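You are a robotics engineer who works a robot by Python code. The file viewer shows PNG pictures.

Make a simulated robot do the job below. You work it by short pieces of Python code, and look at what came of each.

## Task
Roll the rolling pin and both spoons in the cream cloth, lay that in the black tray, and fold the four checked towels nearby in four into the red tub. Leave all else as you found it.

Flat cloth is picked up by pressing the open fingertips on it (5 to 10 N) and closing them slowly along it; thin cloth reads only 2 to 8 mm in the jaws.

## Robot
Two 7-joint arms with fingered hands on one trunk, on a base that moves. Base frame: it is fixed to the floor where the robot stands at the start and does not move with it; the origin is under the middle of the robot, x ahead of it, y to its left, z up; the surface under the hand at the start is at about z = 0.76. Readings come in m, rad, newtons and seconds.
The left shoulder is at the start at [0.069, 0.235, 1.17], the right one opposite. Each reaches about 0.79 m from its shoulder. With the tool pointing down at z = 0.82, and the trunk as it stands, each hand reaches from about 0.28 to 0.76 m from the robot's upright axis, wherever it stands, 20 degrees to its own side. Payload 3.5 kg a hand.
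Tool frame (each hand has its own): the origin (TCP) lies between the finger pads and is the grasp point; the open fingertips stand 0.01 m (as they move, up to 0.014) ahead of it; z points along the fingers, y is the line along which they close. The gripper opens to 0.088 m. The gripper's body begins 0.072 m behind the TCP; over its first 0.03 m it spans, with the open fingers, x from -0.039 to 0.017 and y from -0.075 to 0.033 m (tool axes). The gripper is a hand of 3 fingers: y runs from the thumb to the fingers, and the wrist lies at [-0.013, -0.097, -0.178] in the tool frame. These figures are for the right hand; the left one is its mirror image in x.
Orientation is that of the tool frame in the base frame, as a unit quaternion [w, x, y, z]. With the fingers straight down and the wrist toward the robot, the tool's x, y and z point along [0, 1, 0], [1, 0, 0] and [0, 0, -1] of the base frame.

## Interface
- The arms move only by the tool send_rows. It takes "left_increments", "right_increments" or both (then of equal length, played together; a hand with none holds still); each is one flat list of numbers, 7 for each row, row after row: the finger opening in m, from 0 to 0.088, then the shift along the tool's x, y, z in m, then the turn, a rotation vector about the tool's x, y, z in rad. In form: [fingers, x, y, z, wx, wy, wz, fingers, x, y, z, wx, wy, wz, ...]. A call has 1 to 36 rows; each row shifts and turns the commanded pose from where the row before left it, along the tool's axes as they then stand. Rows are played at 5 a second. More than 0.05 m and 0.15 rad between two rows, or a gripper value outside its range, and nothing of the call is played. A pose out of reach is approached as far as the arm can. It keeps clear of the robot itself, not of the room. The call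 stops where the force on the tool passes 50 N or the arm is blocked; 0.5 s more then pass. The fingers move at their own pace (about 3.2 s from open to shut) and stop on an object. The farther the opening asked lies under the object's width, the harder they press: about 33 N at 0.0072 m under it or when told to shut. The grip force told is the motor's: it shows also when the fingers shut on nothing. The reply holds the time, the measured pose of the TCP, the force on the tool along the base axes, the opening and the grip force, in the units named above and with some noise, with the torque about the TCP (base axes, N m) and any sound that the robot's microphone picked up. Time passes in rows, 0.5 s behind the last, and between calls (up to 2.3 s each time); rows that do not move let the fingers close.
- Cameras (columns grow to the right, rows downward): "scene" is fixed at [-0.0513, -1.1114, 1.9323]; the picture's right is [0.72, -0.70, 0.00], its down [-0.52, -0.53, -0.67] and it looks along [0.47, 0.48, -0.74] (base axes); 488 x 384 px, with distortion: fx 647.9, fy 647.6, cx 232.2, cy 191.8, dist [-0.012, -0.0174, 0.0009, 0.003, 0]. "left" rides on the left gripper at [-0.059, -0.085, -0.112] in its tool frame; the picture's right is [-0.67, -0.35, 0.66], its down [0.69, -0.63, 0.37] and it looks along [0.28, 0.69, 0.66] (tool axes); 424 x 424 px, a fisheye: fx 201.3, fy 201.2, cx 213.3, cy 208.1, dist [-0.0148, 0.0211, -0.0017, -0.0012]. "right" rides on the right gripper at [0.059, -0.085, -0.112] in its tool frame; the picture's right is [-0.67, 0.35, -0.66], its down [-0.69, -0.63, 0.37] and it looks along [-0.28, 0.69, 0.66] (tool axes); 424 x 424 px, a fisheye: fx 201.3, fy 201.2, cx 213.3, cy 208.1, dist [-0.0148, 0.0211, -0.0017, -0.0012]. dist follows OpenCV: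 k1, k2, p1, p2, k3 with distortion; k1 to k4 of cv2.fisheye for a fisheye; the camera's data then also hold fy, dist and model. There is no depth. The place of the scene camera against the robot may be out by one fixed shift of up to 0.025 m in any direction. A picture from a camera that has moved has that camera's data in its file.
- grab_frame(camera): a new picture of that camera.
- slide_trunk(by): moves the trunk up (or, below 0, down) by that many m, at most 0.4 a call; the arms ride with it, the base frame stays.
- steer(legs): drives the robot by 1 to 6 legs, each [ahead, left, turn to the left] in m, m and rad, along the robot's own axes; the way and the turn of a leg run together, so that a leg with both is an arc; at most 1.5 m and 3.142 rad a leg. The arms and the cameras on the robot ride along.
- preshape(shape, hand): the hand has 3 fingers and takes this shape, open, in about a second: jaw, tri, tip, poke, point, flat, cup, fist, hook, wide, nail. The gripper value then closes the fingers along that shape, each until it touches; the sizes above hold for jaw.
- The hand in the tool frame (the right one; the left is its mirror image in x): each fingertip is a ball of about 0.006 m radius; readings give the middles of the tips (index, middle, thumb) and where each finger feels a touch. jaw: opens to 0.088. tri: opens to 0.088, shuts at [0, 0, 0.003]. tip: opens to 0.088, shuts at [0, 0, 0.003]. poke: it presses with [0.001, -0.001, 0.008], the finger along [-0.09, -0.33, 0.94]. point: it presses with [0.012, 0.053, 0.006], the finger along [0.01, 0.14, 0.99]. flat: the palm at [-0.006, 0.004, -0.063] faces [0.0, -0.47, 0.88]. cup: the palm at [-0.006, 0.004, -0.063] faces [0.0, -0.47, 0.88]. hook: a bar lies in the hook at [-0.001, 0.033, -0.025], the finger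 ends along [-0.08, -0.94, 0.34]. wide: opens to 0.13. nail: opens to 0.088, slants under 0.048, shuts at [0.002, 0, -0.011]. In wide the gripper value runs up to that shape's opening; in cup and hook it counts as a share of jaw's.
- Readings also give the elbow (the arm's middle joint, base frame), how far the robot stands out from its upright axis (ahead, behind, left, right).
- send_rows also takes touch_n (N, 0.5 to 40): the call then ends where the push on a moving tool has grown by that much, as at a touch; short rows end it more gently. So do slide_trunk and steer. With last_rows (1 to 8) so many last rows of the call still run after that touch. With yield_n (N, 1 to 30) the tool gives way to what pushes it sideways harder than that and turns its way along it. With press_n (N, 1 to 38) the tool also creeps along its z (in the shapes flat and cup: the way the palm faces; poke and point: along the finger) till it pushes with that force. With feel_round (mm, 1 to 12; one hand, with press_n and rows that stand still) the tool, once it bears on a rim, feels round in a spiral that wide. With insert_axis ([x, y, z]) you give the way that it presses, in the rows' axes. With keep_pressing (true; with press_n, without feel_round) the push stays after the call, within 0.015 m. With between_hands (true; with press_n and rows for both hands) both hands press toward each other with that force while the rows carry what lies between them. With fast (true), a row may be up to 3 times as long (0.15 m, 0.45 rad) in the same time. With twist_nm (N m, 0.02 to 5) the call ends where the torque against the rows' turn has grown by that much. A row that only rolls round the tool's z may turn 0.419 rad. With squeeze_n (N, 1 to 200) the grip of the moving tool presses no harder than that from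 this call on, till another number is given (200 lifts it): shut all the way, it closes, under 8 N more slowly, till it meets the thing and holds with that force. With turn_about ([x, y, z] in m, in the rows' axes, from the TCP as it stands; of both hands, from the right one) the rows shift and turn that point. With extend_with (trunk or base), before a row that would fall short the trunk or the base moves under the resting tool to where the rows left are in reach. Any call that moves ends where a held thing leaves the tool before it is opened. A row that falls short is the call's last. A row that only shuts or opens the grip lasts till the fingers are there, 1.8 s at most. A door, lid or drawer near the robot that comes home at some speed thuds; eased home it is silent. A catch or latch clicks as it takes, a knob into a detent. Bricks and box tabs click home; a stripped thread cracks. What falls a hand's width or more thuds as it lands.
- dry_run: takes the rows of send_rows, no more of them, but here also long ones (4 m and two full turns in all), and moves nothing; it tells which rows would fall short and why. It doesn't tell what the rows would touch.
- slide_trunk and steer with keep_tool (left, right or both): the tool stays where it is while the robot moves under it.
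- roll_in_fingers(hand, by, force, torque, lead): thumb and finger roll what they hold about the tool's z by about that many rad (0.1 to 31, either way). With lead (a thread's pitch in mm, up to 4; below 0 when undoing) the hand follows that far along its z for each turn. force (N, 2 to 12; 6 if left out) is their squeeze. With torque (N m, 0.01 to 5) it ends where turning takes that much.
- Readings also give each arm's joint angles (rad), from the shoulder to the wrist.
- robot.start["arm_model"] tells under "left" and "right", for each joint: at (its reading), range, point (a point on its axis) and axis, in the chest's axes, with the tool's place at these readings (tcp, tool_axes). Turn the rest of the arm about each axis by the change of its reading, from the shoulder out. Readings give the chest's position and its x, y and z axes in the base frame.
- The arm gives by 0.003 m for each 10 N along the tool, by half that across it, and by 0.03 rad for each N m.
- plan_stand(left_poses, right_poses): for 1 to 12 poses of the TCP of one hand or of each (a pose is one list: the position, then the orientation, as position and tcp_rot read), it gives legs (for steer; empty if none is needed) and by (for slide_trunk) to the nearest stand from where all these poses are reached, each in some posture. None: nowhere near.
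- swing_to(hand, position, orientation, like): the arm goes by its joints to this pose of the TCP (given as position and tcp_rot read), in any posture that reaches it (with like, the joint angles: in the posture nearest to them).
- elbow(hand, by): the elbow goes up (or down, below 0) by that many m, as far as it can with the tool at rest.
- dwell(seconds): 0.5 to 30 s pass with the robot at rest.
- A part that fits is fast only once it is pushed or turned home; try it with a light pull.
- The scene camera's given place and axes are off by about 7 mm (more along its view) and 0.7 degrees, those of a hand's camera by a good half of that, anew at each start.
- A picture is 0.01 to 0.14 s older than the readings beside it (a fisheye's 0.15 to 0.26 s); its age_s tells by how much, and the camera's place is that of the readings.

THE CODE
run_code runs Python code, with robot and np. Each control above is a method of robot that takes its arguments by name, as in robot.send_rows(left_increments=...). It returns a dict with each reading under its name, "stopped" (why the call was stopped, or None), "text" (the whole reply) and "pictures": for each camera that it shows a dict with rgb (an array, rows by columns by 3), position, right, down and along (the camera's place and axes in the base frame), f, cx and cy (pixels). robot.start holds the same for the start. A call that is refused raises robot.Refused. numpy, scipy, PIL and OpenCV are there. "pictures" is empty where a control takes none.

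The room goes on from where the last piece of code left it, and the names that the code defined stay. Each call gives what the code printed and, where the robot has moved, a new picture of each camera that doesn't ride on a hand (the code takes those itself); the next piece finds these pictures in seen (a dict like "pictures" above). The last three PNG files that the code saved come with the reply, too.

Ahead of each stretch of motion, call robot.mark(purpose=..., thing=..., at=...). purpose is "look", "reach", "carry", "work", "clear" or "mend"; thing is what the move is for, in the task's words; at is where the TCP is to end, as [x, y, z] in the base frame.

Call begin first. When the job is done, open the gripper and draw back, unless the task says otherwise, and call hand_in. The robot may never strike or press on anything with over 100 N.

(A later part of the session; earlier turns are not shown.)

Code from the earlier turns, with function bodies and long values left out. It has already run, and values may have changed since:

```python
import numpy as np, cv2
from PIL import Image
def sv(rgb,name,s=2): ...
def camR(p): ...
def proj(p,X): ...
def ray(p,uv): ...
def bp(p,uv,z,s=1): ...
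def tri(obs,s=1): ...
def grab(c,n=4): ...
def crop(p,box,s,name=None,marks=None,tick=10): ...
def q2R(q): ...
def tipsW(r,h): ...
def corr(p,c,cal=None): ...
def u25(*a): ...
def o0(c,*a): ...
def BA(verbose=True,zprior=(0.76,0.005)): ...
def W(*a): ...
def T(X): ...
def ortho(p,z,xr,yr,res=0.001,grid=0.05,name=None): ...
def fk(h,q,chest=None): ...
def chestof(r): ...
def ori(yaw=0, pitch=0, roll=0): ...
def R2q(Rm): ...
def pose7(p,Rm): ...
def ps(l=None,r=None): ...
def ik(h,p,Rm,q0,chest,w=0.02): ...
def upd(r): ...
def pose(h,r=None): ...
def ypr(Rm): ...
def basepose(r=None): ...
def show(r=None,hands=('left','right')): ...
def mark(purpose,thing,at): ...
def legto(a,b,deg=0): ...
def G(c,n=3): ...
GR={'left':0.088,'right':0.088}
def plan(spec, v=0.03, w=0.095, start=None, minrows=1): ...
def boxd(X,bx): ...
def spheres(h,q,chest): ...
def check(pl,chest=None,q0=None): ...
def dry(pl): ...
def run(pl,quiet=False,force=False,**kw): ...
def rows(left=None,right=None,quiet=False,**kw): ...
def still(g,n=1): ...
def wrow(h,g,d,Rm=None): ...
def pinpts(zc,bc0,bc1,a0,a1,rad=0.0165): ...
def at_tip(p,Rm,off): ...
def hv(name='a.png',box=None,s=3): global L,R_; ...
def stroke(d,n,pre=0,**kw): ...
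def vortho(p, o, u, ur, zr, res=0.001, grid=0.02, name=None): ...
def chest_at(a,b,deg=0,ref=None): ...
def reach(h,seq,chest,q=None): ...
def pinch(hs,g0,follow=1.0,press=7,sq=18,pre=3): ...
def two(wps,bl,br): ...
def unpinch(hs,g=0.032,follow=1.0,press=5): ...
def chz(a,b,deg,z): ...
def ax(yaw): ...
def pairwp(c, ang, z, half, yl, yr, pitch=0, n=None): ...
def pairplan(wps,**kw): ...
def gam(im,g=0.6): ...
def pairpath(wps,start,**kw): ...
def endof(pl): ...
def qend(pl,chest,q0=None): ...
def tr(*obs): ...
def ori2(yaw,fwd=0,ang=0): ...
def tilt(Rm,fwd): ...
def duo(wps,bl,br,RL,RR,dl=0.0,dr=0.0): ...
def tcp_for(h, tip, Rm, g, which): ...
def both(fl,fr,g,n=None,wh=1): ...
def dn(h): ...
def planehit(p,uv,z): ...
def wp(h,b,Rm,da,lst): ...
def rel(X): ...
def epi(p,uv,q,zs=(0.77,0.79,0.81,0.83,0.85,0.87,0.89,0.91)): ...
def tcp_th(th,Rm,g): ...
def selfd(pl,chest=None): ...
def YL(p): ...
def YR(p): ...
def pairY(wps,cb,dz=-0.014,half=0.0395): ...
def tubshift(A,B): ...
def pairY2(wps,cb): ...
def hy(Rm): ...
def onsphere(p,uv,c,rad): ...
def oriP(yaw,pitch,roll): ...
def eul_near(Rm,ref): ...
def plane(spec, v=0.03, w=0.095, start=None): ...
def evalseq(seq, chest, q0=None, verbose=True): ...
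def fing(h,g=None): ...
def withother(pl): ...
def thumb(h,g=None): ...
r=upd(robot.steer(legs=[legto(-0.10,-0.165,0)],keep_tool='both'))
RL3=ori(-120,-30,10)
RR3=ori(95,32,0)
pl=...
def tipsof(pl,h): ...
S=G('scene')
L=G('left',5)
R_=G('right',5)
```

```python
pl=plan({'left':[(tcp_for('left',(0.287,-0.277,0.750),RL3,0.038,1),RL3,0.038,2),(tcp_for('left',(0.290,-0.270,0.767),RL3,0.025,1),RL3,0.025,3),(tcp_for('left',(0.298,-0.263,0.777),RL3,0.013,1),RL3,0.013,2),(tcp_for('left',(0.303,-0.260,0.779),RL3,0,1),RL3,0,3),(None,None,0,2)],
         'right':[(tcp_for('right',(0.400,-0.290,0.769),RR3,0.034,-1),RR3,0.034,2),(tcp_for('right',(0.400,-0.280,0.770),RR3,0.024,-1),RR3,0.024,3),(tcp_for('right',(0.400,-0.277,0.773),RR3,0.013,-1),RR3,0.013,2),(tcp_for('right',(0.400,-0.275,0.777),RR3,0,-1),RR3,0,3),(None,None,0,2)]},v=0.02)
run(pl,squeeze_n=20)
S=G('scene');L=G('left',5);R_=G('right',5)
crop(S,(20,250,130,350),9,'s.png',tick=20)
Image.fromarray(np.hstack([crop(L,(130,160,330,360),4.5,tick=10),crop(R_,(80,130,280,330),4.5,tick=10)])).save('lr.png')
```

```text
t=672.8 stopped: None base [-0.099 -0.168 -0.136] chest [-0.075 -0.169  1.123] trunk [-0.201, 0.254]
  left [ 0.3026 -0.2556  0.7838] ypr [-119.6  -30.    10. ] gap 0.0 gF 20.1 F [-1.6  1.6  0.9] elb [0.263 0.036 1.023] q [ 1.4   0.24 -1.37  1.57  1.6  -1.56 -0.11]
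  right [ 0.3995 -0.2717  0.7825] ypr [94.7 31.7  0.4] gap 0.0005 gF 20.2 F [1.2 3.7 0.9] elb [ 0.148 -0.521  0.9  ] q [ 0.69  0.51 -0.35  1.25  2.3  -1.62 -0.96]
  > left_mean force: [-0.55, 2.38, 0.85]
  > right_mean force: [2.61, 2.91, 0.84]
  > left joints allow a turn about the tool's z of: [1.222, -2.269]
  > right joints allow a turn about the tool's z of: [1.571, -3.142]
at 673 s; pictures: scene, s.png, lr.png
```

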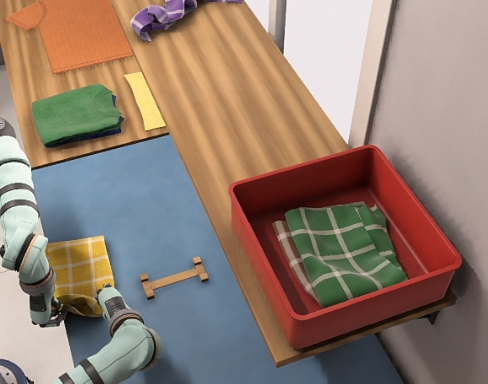

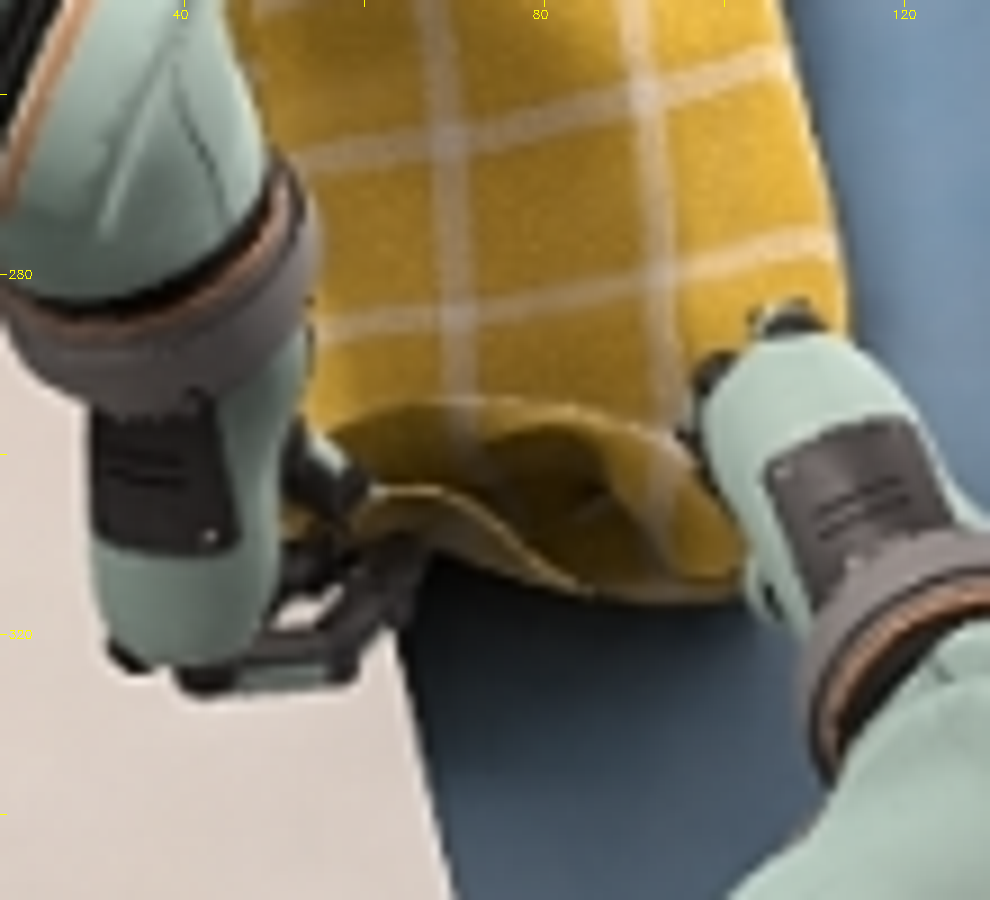

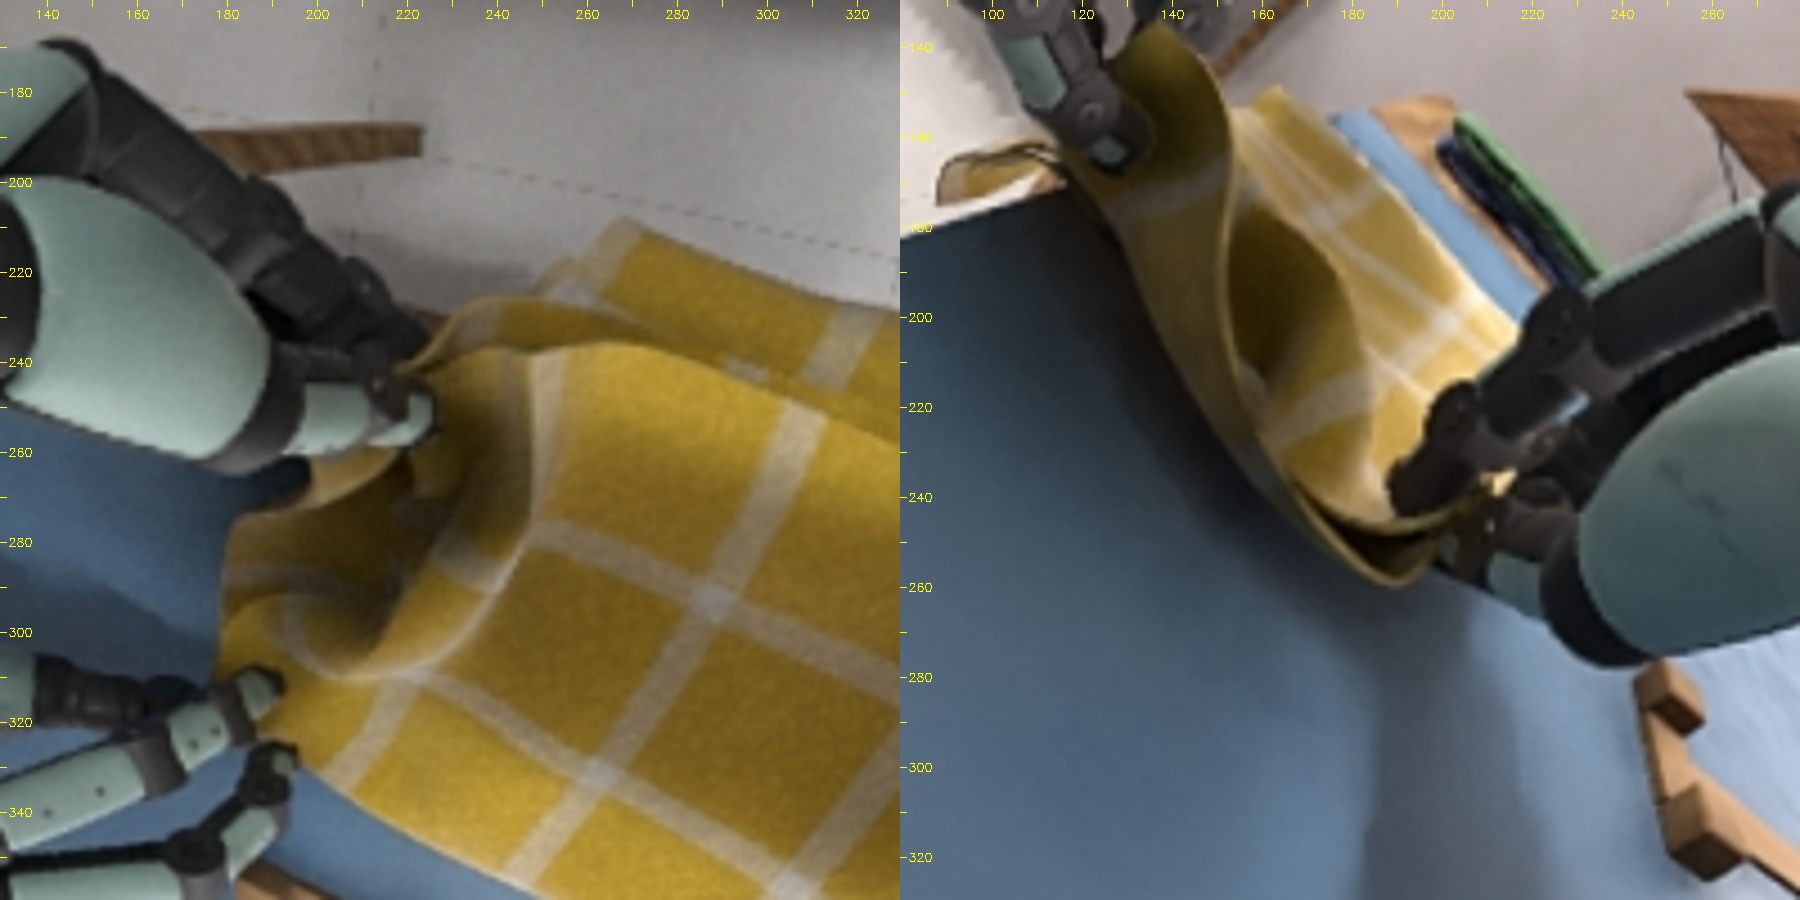

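```python
wl=[((0.305,-0.225,0.84),ori(-112,-20,14),0),((0.308,-0.14,0.91),ori(-102,-6,18),0),((0.312,-0.07,0.93),ori(-95,4,20),0),((0.315,-0.028,0.918),ori(-92,10,20),0)]
wr=[((0.403,-0.24,0.845),ori(94,22,0),0),((0.407,-0.157,0.918),ori(90,8,0),0),((0.411,-0.088,0.94),ori(86,0,0),0),((0.414,-0.046,0.93),ori(84,-4,0),0)]
pl=plan({'left':wl,'right':wr},v=0.022,w=0.09)
check(pl); selfd(pl)
run(pl)
S=G('scene');L=G('left');R_=G('right')
crop(S,(0,160,170,350),5,'s.png',tick=20)
Image.fromarray(np.hstack([crop(L,(0,0,424,424),1.8,tick=20),crop(R_,(0,0,424,424),1.8,tick=20)])).save('lr.png')
Image.fromarray(np.vstack([ortho(p,0.764,(0.25,0.48),(-0.3,0.1),0.0007) for p in (S,L,R_)])).save('o.png')
```

```text
left rows 14 ikerr 0.0000 q [ 0.74  1.27 -0.62  2.27  1.79 -0.92 -0.46] {'table': (0.035, 'finger', 0)}
right rows 14 ikerr 0.0000 q [ 1.42  0.22 -0.81  1.24  1.74 -1.59  0.12] {}
[(0.063, 'wrist', 'hand', 4), (0.064, 'wrist', 'hand', 2), (0.064, 'wrist', 'hand', 6)] (0.074, 'finger', 'cam', 14)
t=677.4 stopped: None base [-0.099 -0.168 -0.136] chest [-0.075 -0.167  1.123] trunk [-0.201, 0.254]
  left [ 0.3146 -0.0273  0.9173] ypr [-92.2  10.   20.2] gap 0.0 gF 19.8 F [-1.5  1.9  0.1] elb [0.106 0.337 1.059] q [ 0.75  1.29 -0.64  2.29  1.79 -0.89 -0.46]
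  right [ 0.4124 -0.0452  0.9302] ypr [84.  -3.8 -0.3] gap 0.0005 gF 19.9 F [ 2.6 -0.   0. ] elb [ 0.273 -0.374  1.05 ] q [ 1.44  0.25 -0.86  1.26  1.76 -1.54  0.13]
  > left joints allow a turn about the tool's z of: [3.84, -0.698]
  > right joints allow a turn about the tool's z of: [2.269, -0.698]
at 678 s; pictures: scene, s.png, lr.png, o.png
```

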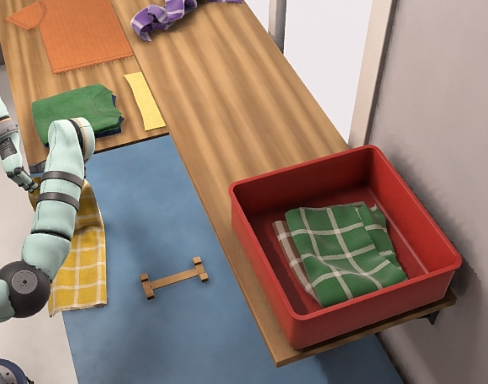

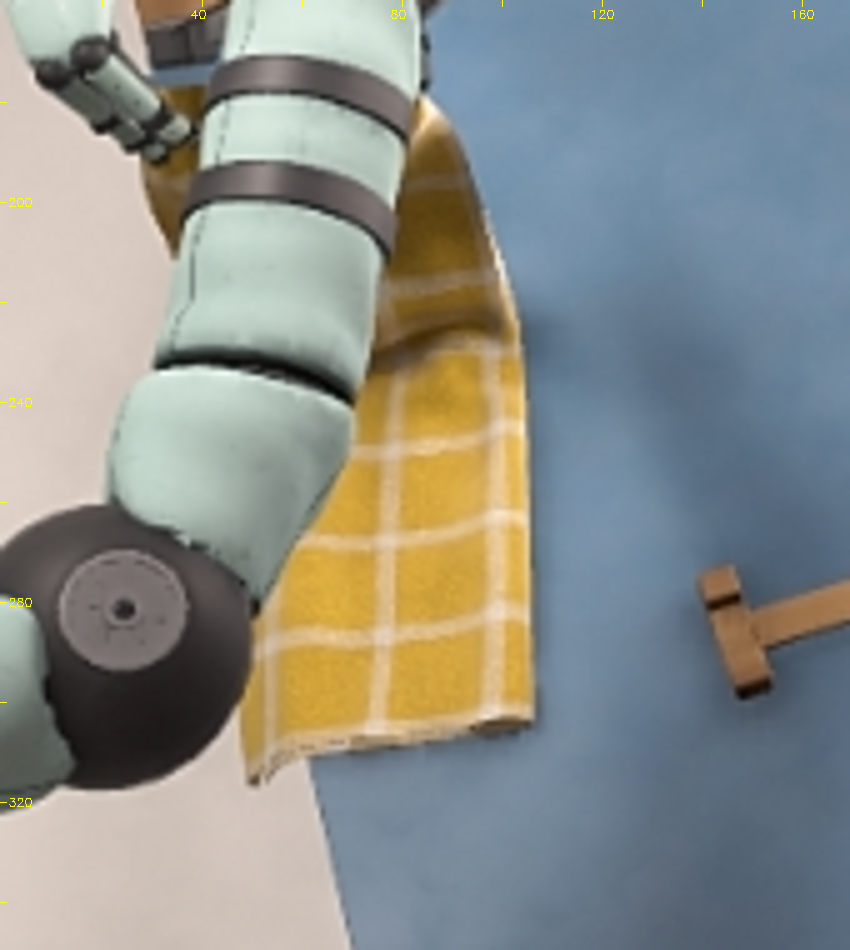

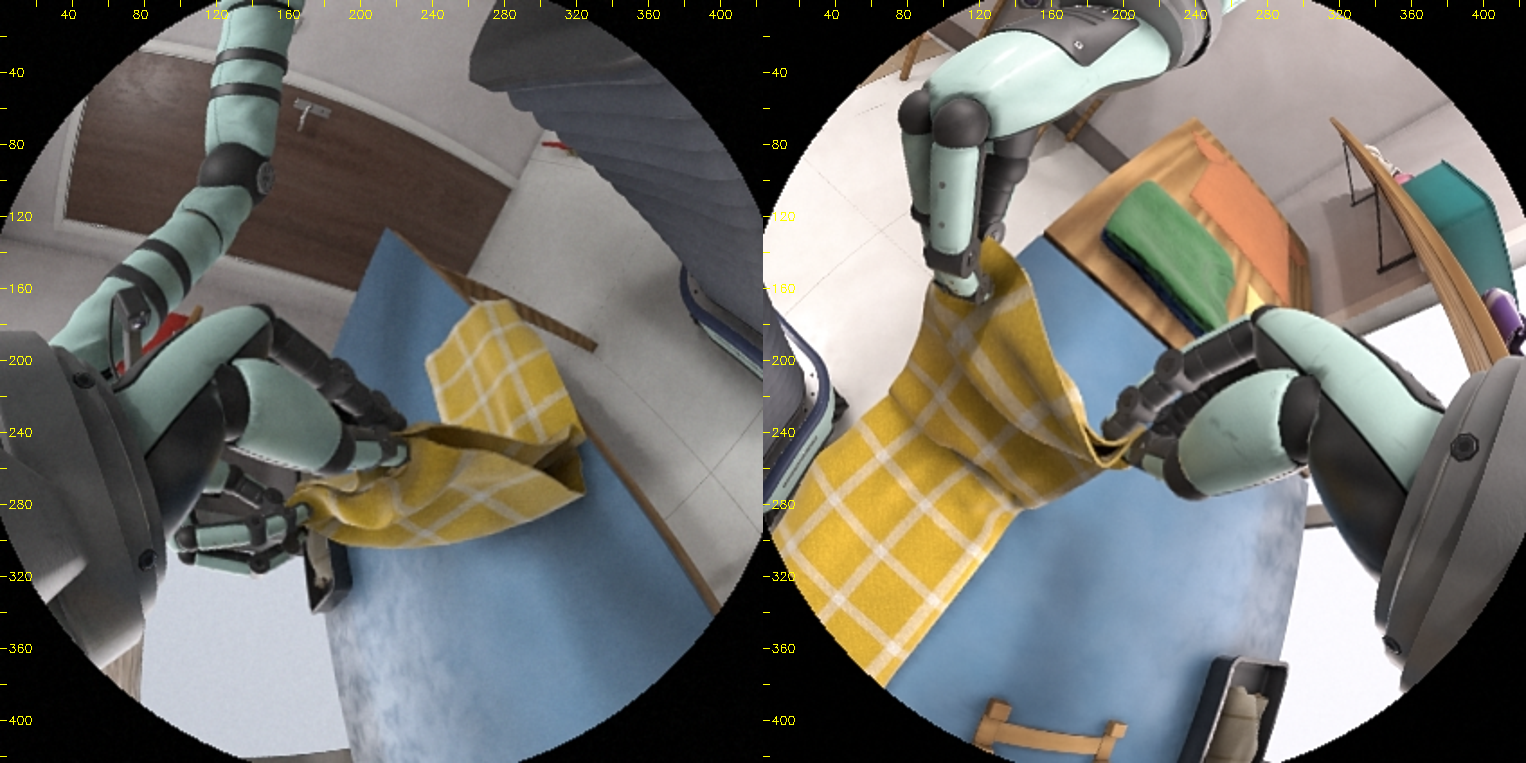

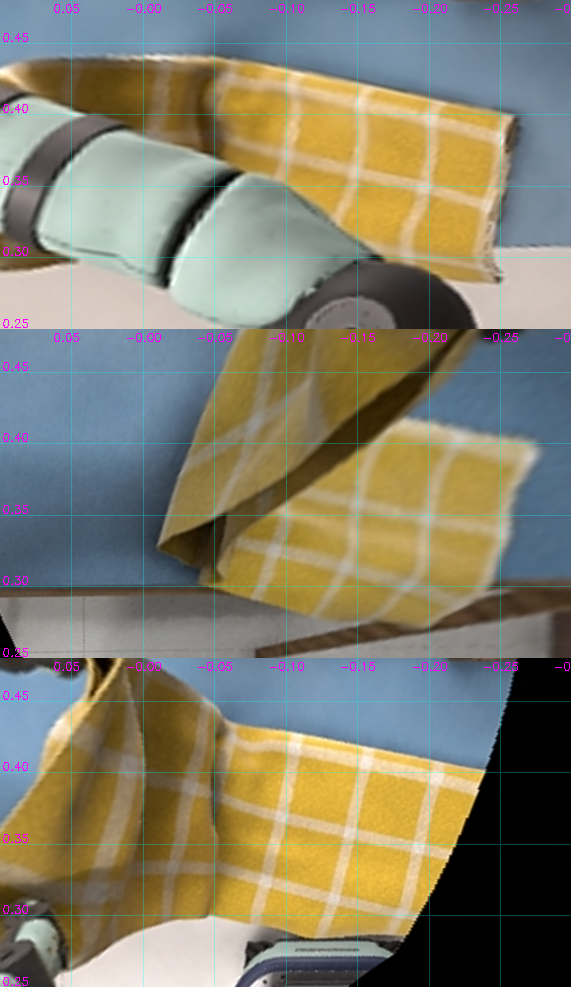

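```python
wl=[((0.325,-0.075,0.905),ori(-100,2,18),0),((0.316,-0.129,0.865),ori(-108,-8,16),0),((0.309,-0.168,0.82),ori(-115,-18,14),0),((0.306,-0.183,0.795),ori(-120,-25,12),0,2)]
wr=[((0.424,-0.10,0.917),ori(82,4,0),0),((0.414,-0.159,0.875),ori(83,13,0),0),((0.406,-0.20,0.826),ori(84,22,0),0),((0.404,-0.217,0.797),ori(85,28,0),0,2)]
pl=plan({'left':wl,'right':wr},v=0.02,w=0.09)
check(pl); selfd(pl)
run(pl)
S=G('scene');L=G('left');R_=G('right')
crop(S,(20,210,140,330),8,'s.png',tick=20)
Image.fromarray(np.hstack([crop(L,(140,140,424,424),3,tick=20),crop(R_,(20,80,304,364),3,tick=20)])).save('lr.png')
Image.fromarray(np.vstack([ortho(p,0.77,(0.25,0.48),(-0.3,0.1),0.0007) for p in (S,L,R_)])).save('o.png')
```

```text
left rows 12 ikerr 0.0000 q [ 1.28  0.5  -1.28  1.82  1.59 -1.52 -0.21] {'table': (0.045, 'finger', 12)}
right rows 12 ikerr 0.0000 q [ 0.67  0.48 -0.42  1.46  1.99 -1.31 -0.79] {}
[(0.067, 'wrist', 'hand', 8), (0.067, 'wrist', 'hand', 10), (0.07, 'wrist', 'hand', 6)] (0.07, 'wrist', 'hand', 12)
t=681.0 stopped: None base [-0.099 -0.168 -0.136] chest [-0.075 -0.169  1.122] trunk [-0.201, 0.254]
  left [ 0.3058 -0.1836  0.7955] ypr [-120.1  -24.5   11.9] gap 0.0 gF 20.5 F [0.2 2.2 2.7] elb [0.258 0.126 1.018] q [ 1.29  0.52 -1.29  1.84  1.6  -1.5  -0.21]
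  right [ 0.4043 -0.2178  0.7972] ypr [85.  27.7 -0.1] gap 0.0005 gF 20.1 F [-0.1  2.5  1.9] elb [ 0.144 -0.518  0.895] q [ 0.68  0.51 -0.45  1.48  1.99 -1.27 -0.78]
  > left joints allow a turn about the tool's z of: [4.014, -2.443]
  > right joints allow a turn about the tool's z of: [1.571, -3.491]
at 681 s; pictures: scene, s.png, lr.png, o.png
```

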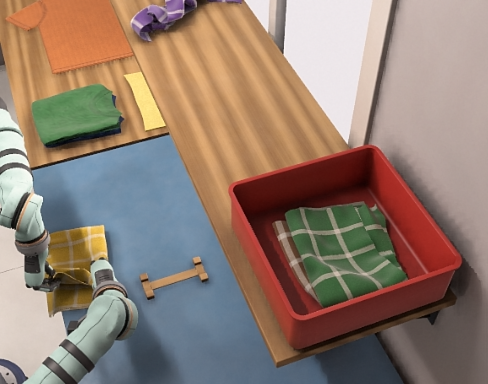

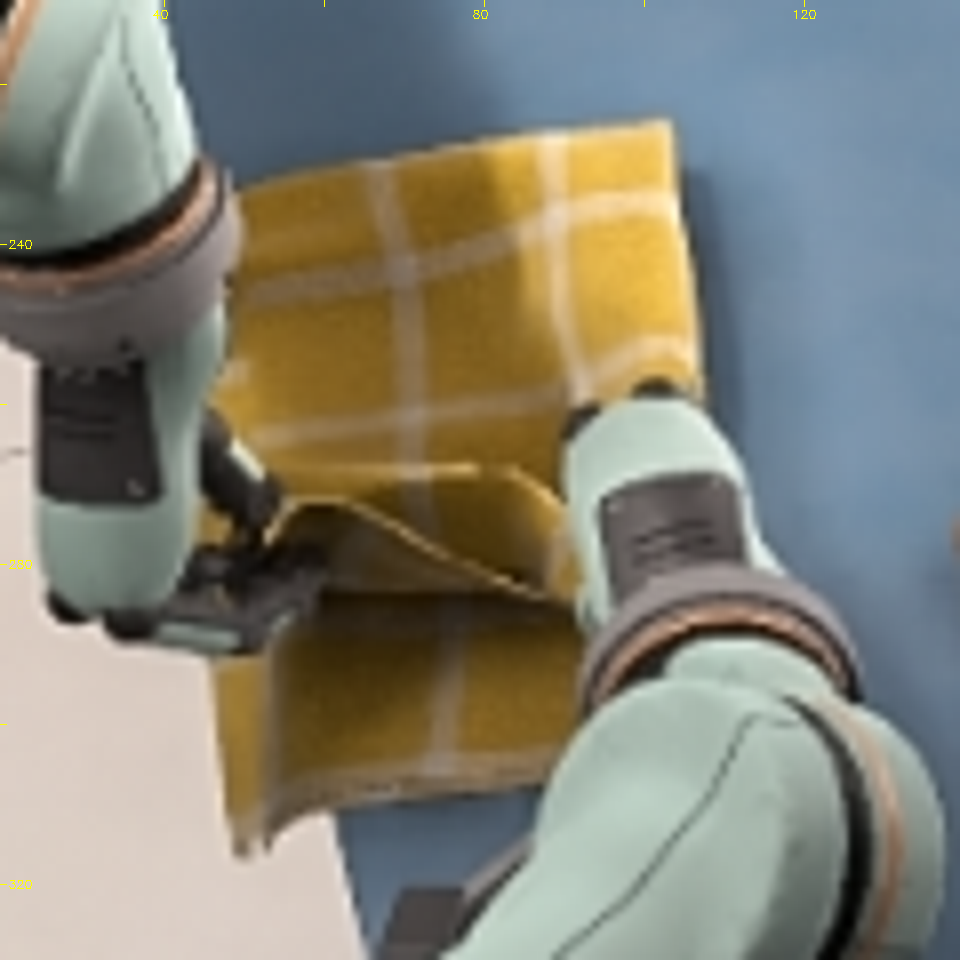

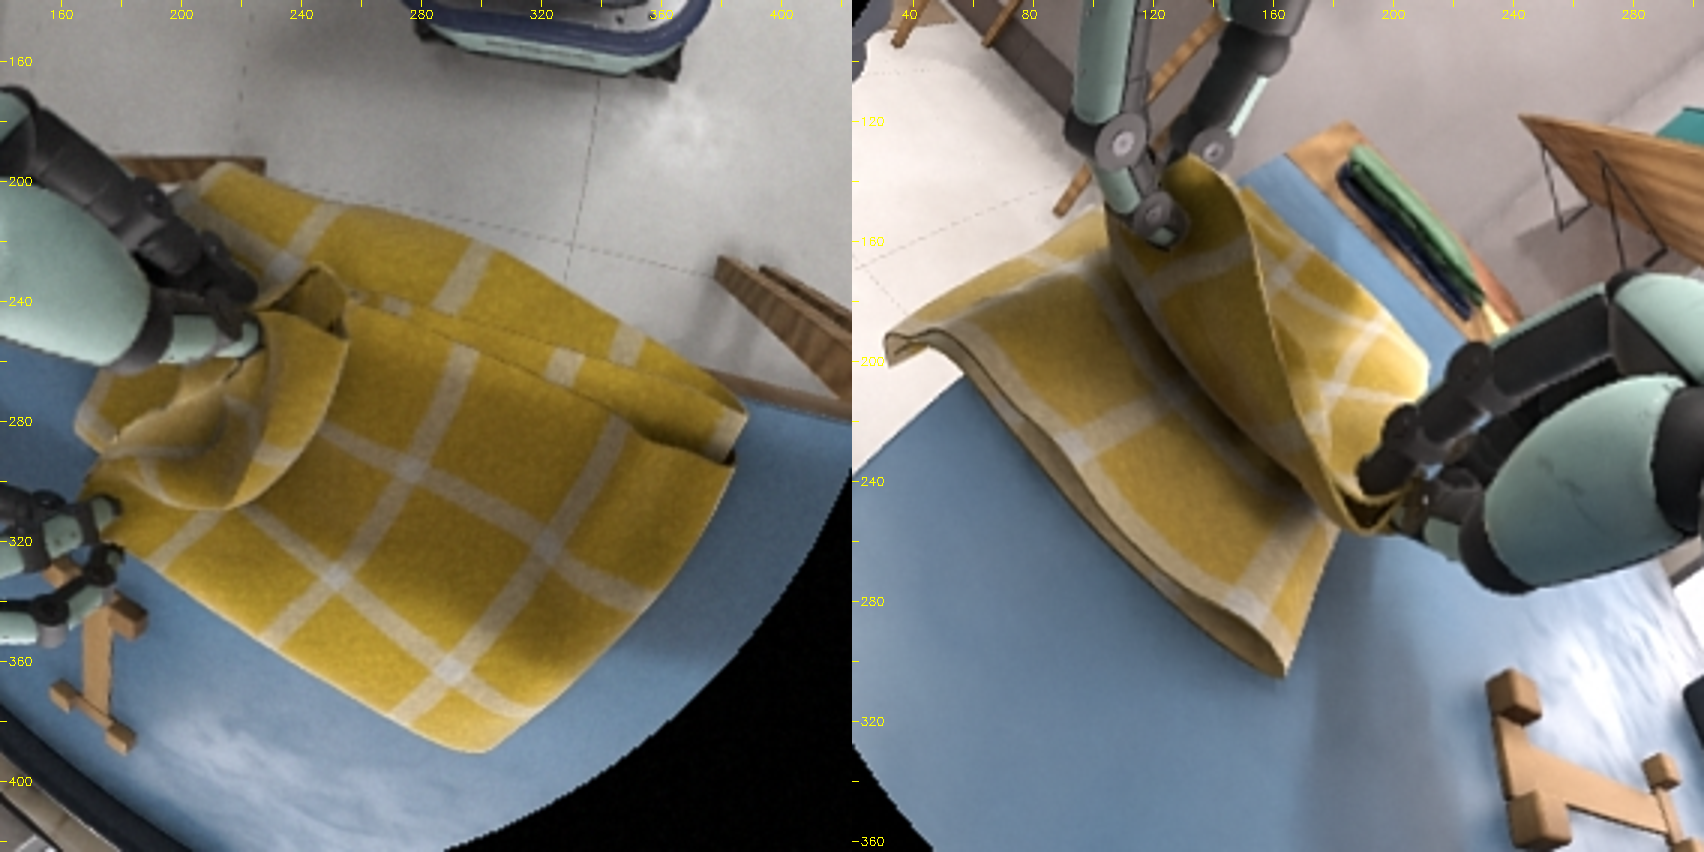

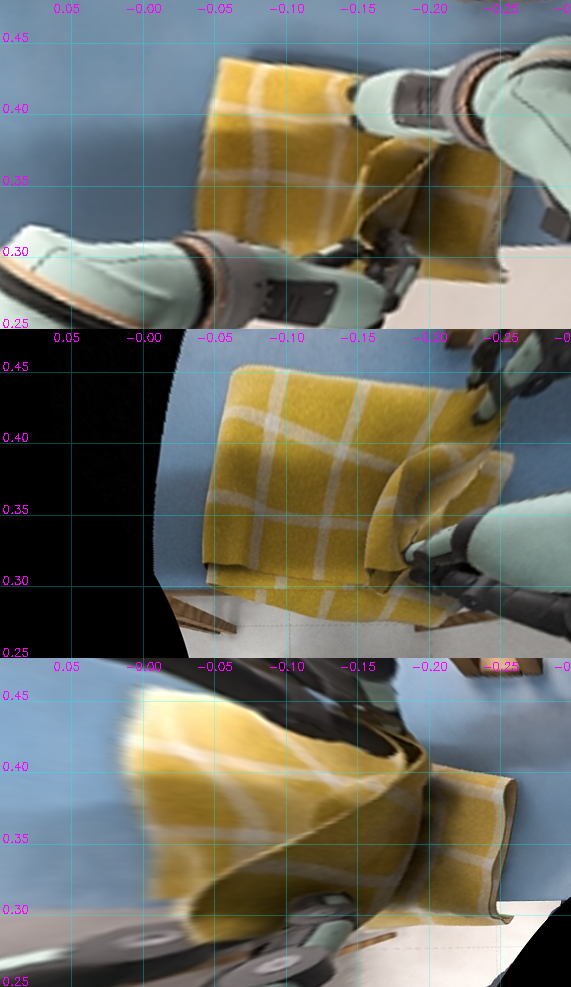

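```python
Rl0=ori(-118,-25,12); Rr0=ori(85,28,0)
pl0=plan({'left':[((0.303,-0.197,0.793),Rl0,0,2)],'right':[((0.402,-0.226,0.795),Rr0,0,2)]},v=0.02)
tl=np.array([0.303,-0.197,0.793])+Rl0@[0,-0.0062,0.003]; fr=np.array([0.402,-0.226,0.795])+Rr0@[-0.002,0.0062,0.003]
RL1=ori(-112,-14,14); RR1=ori(85,17,0); RL2=ori(-105,-4,16); RR2=ori(84,8,0)
pl=plan({'left':[((0.303,-0.197,0.793),Rl0,0,2),(tcp_for('left',tl+[0,-0.002,0.0],RL1,0.022,-1),RL1,0.022,4),(tcp_for('left',tl+[-0.002,-0.012,0.0],RL2,0.045,-1),RL2,0.045,4),(tcp_for('left',tl+[-0.005,-0.035,0.005],RL2,0.062,-1),RL2,0.062,3)],
         'right':[((0.402,-0.226,0.795),Rr0,0,2),(tcp_for('right',fr+[0,0,0.002],RR1,0.022,1),RR1,0.022,4),(tcp_for('right',fr+[0,-0.006,0.004],RR2,0.045,1),RR2,0.045,4),(tcp_for('right',fr+[0,-0.022,0.010],RR2,0.062,1),RR2,0.062,3)]},v=0.02)
check(pl); selfd(pl)
mark('clear','yellow checked towel: second fold let go',(0.35,-0.26,0.80))
run(pl)
S=G('scene');L=G('left');R_=G('right')
crop(S,(20,210,140,330),8,'s.png',tick=20)
Image.fromarray(np.hstack([crop(L,(140,140,424,424),3,tick=20),crop(R_,(20,80,304,364),3,tick=20)])).save('lr.png')
Image.fromarray(np.vstack([ortho(p,0.77,(0.25,0.48),(-0.3,0.1),0.0007) for p in (S,L,R_)])).save('o.png')
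```

```text
left rows 13 ikerr 0.0000 q [ 1.12  0.41 -1.17  1.81  1.32 -1.23 -0.08] {'table': (0.045, 'finger', 3)}
right rows 13 ikerr 0.0000 q [ 0.77  0.7  -0.56  1.61  1.87 -1.4  -0.46] {}
[(0.067, 'wrist', 'hand', 4), (0.067, 'wrist', 'hand', 6), (0.068, 'wrist', 'hand', 2)] (0.07, 'wrist', 'hand', 12)
t=684.1 stopped: None base [-0.099 -0.168 -0.136] chest [-0.075 -0.169  1.123] trunk [-0.201, 0.254]
  left [ 0.2917 -0.2631  0.7979] ypr [-105.    -4.4   16. ] gap 0.0591 gF 0.1 F [-1.8  0.7 -0.5] elb [0.234 0.112 0.965] q [ 1.12  0.41 -1.17  1.82  1.32 -1.24 -0.07]
  right [ 0.3985 -0.2792  0.8031] ypr [83.9  8.   0.4] gap 0.0624 gF 0.2 F [ 1.8  1.6 -1.1] elb [ 0.161 -0.563  0.942] q [ 0.78  0.71 -0.58  1.61  1.88 -1.39 -0.46]
  > left joints allow a turn about the tool's z of: [4.189, -1.745]
  > right joints allow a turn about the tool's z of: [1.396, -3.491]
at 684 s; pictures: scene, s.png, lr.png, o.png
```

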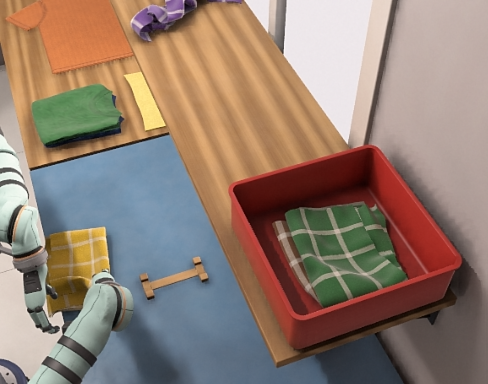

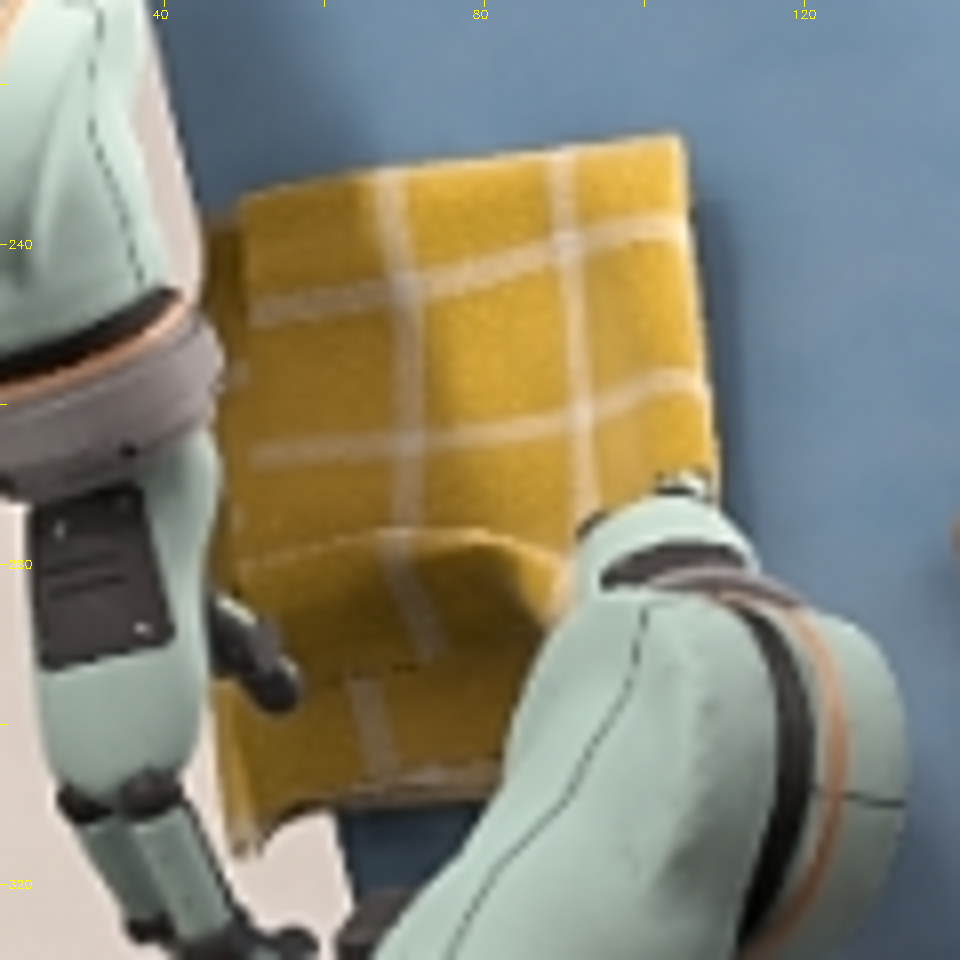

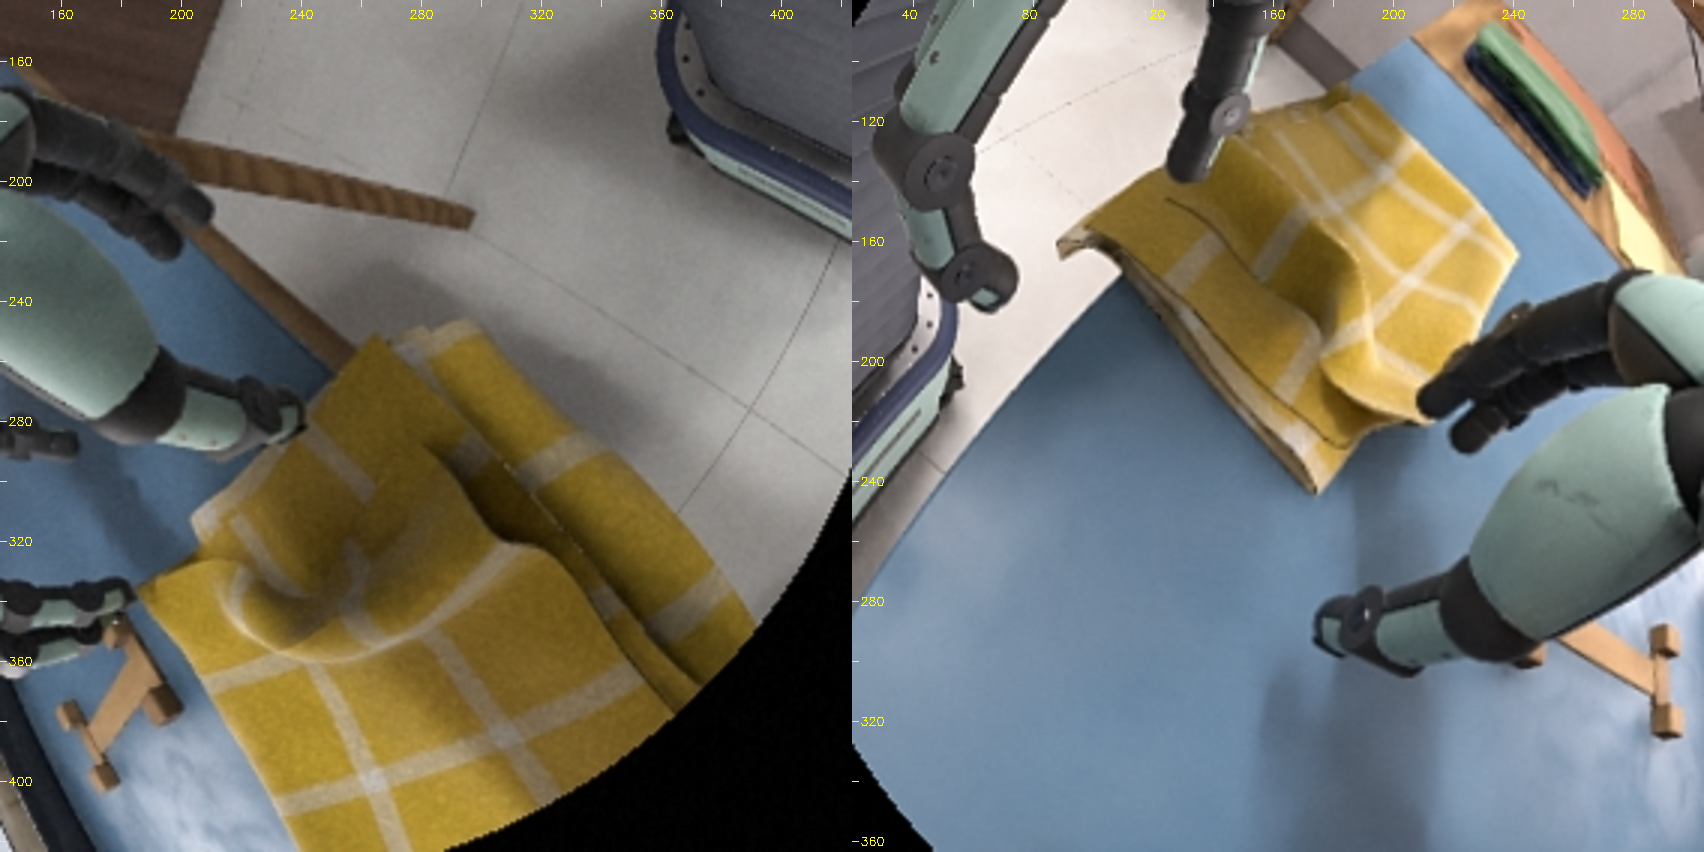

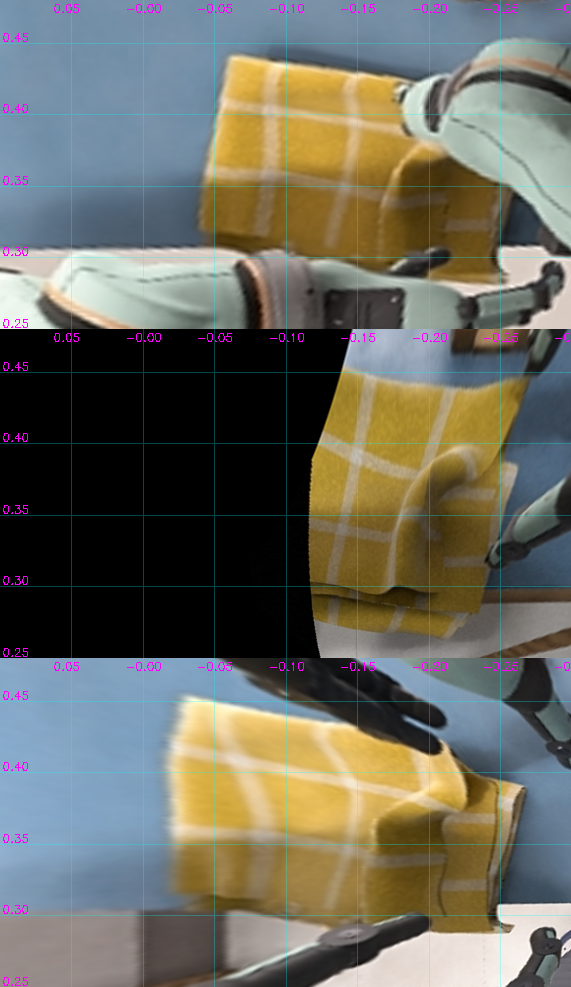

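```python
PL=ori(-16,46,0); PR=ori(16,46,0)
pl=plan({'left':[((0.288,-0.245,0.838),ori(-95,6,12),0.062),((0.295,-0.13,0.85),ori(-55,28,4),0.062),(tcp_for('left',(0.333,-0.074,0.825),PL,0.062,1),PL,0.062),(tcp_for('left',(0.334,-0.074,0.795),PL,0.062,1),PL,0.062,2)],
         'right':[((0.395,-0.28,0.84),ori(78,12,0),0.064),((0.345,-0.25,0.85),ori(50,28,0),0.066),(tcp_for('right',(0.258,-0.203,0.775),PR,0.066,-1),PR,0.066),(tcp_for('right',(0.255,-0.200,0.738),PR,0.066,-1),PR,0.066,2)]},v=0.03,w=0.12)
check(pl); selfd(pl); print(dry(pl))
```

```text
left rows 18 ikerr 0.0000 q [-0.29  0.08 -0.39  2.08 -0.15 -0.21  0.18] {}
right rows 18 ikerr 0.0000 q [-0.43 -0.17 -0.51  2.02  0.   -0.11 -0.3 ] {}
[(0.049, 'cam', 'cam', 18), (0.05, 'cam', 'cam', 16), (0.064, 'finger', 'finger', 8)] (0.049, 'cam', 'cam', 18)
every row is in reach
at 684 s; pictures: scene
```

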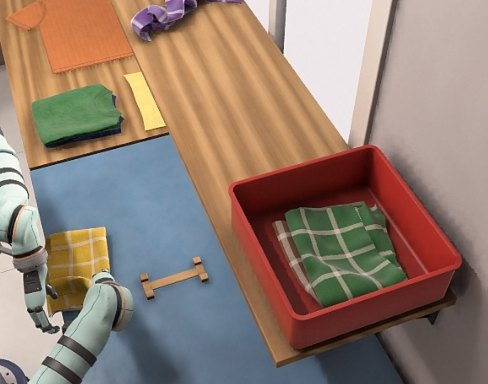

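```python
mark('reach','yellow checked towel, folded: open edge',(0.30,-0.13,0.77))
run(pl)
S=G('scene');L=G('left');R_=G('right')
crop(S,(10,210,130,330),8,'s.png',tick=20)
Image.fromarray(np.hstack([crop(L,(100,100,384,384),3,tick=20),crop(R_,(40,100,324,384),3,tick=20)])).save('lr.png')
ortho(S,0.77,(0.25,0.48),(-0.3,0.0),0.0004,grid=0.025,name='o.png')
```

```text
t=689.7 stopped: None base [-0.099 -0.168 -0.136] chest [-0.078 -0.168  1.123] trunk [-0.201, 0.254]
  left [ 0.3074 -0.0674  0.7699] ypr [-16.   46.   -0.4] gap 0.0602 gF 0.1 F [-2.4  0.7  1.5] elb [-0.147  0.099  0.835] q [-0.27  0.13 -0.41  2.09 -0.31 -0.23  0.39]
  right [ 0.2791 -0.192   0.768 ] ypr [16.1 46.2  0.3] gap 0.0667 gF 0.0 F [-1.   0.9  0.7] elb [-0.092 -0.477  0.827] q [-0.07  0.3  -0.84  2.04 -1.04 -0.71  1.44]
  > left joints allow a turn about the tool's z of: [3.316, -0.175]
  > right joints allow a turn about the tool's z of: [0.349, -2.967]
at 690 s; pictures: scene, s.png, lr.png, o.png
```

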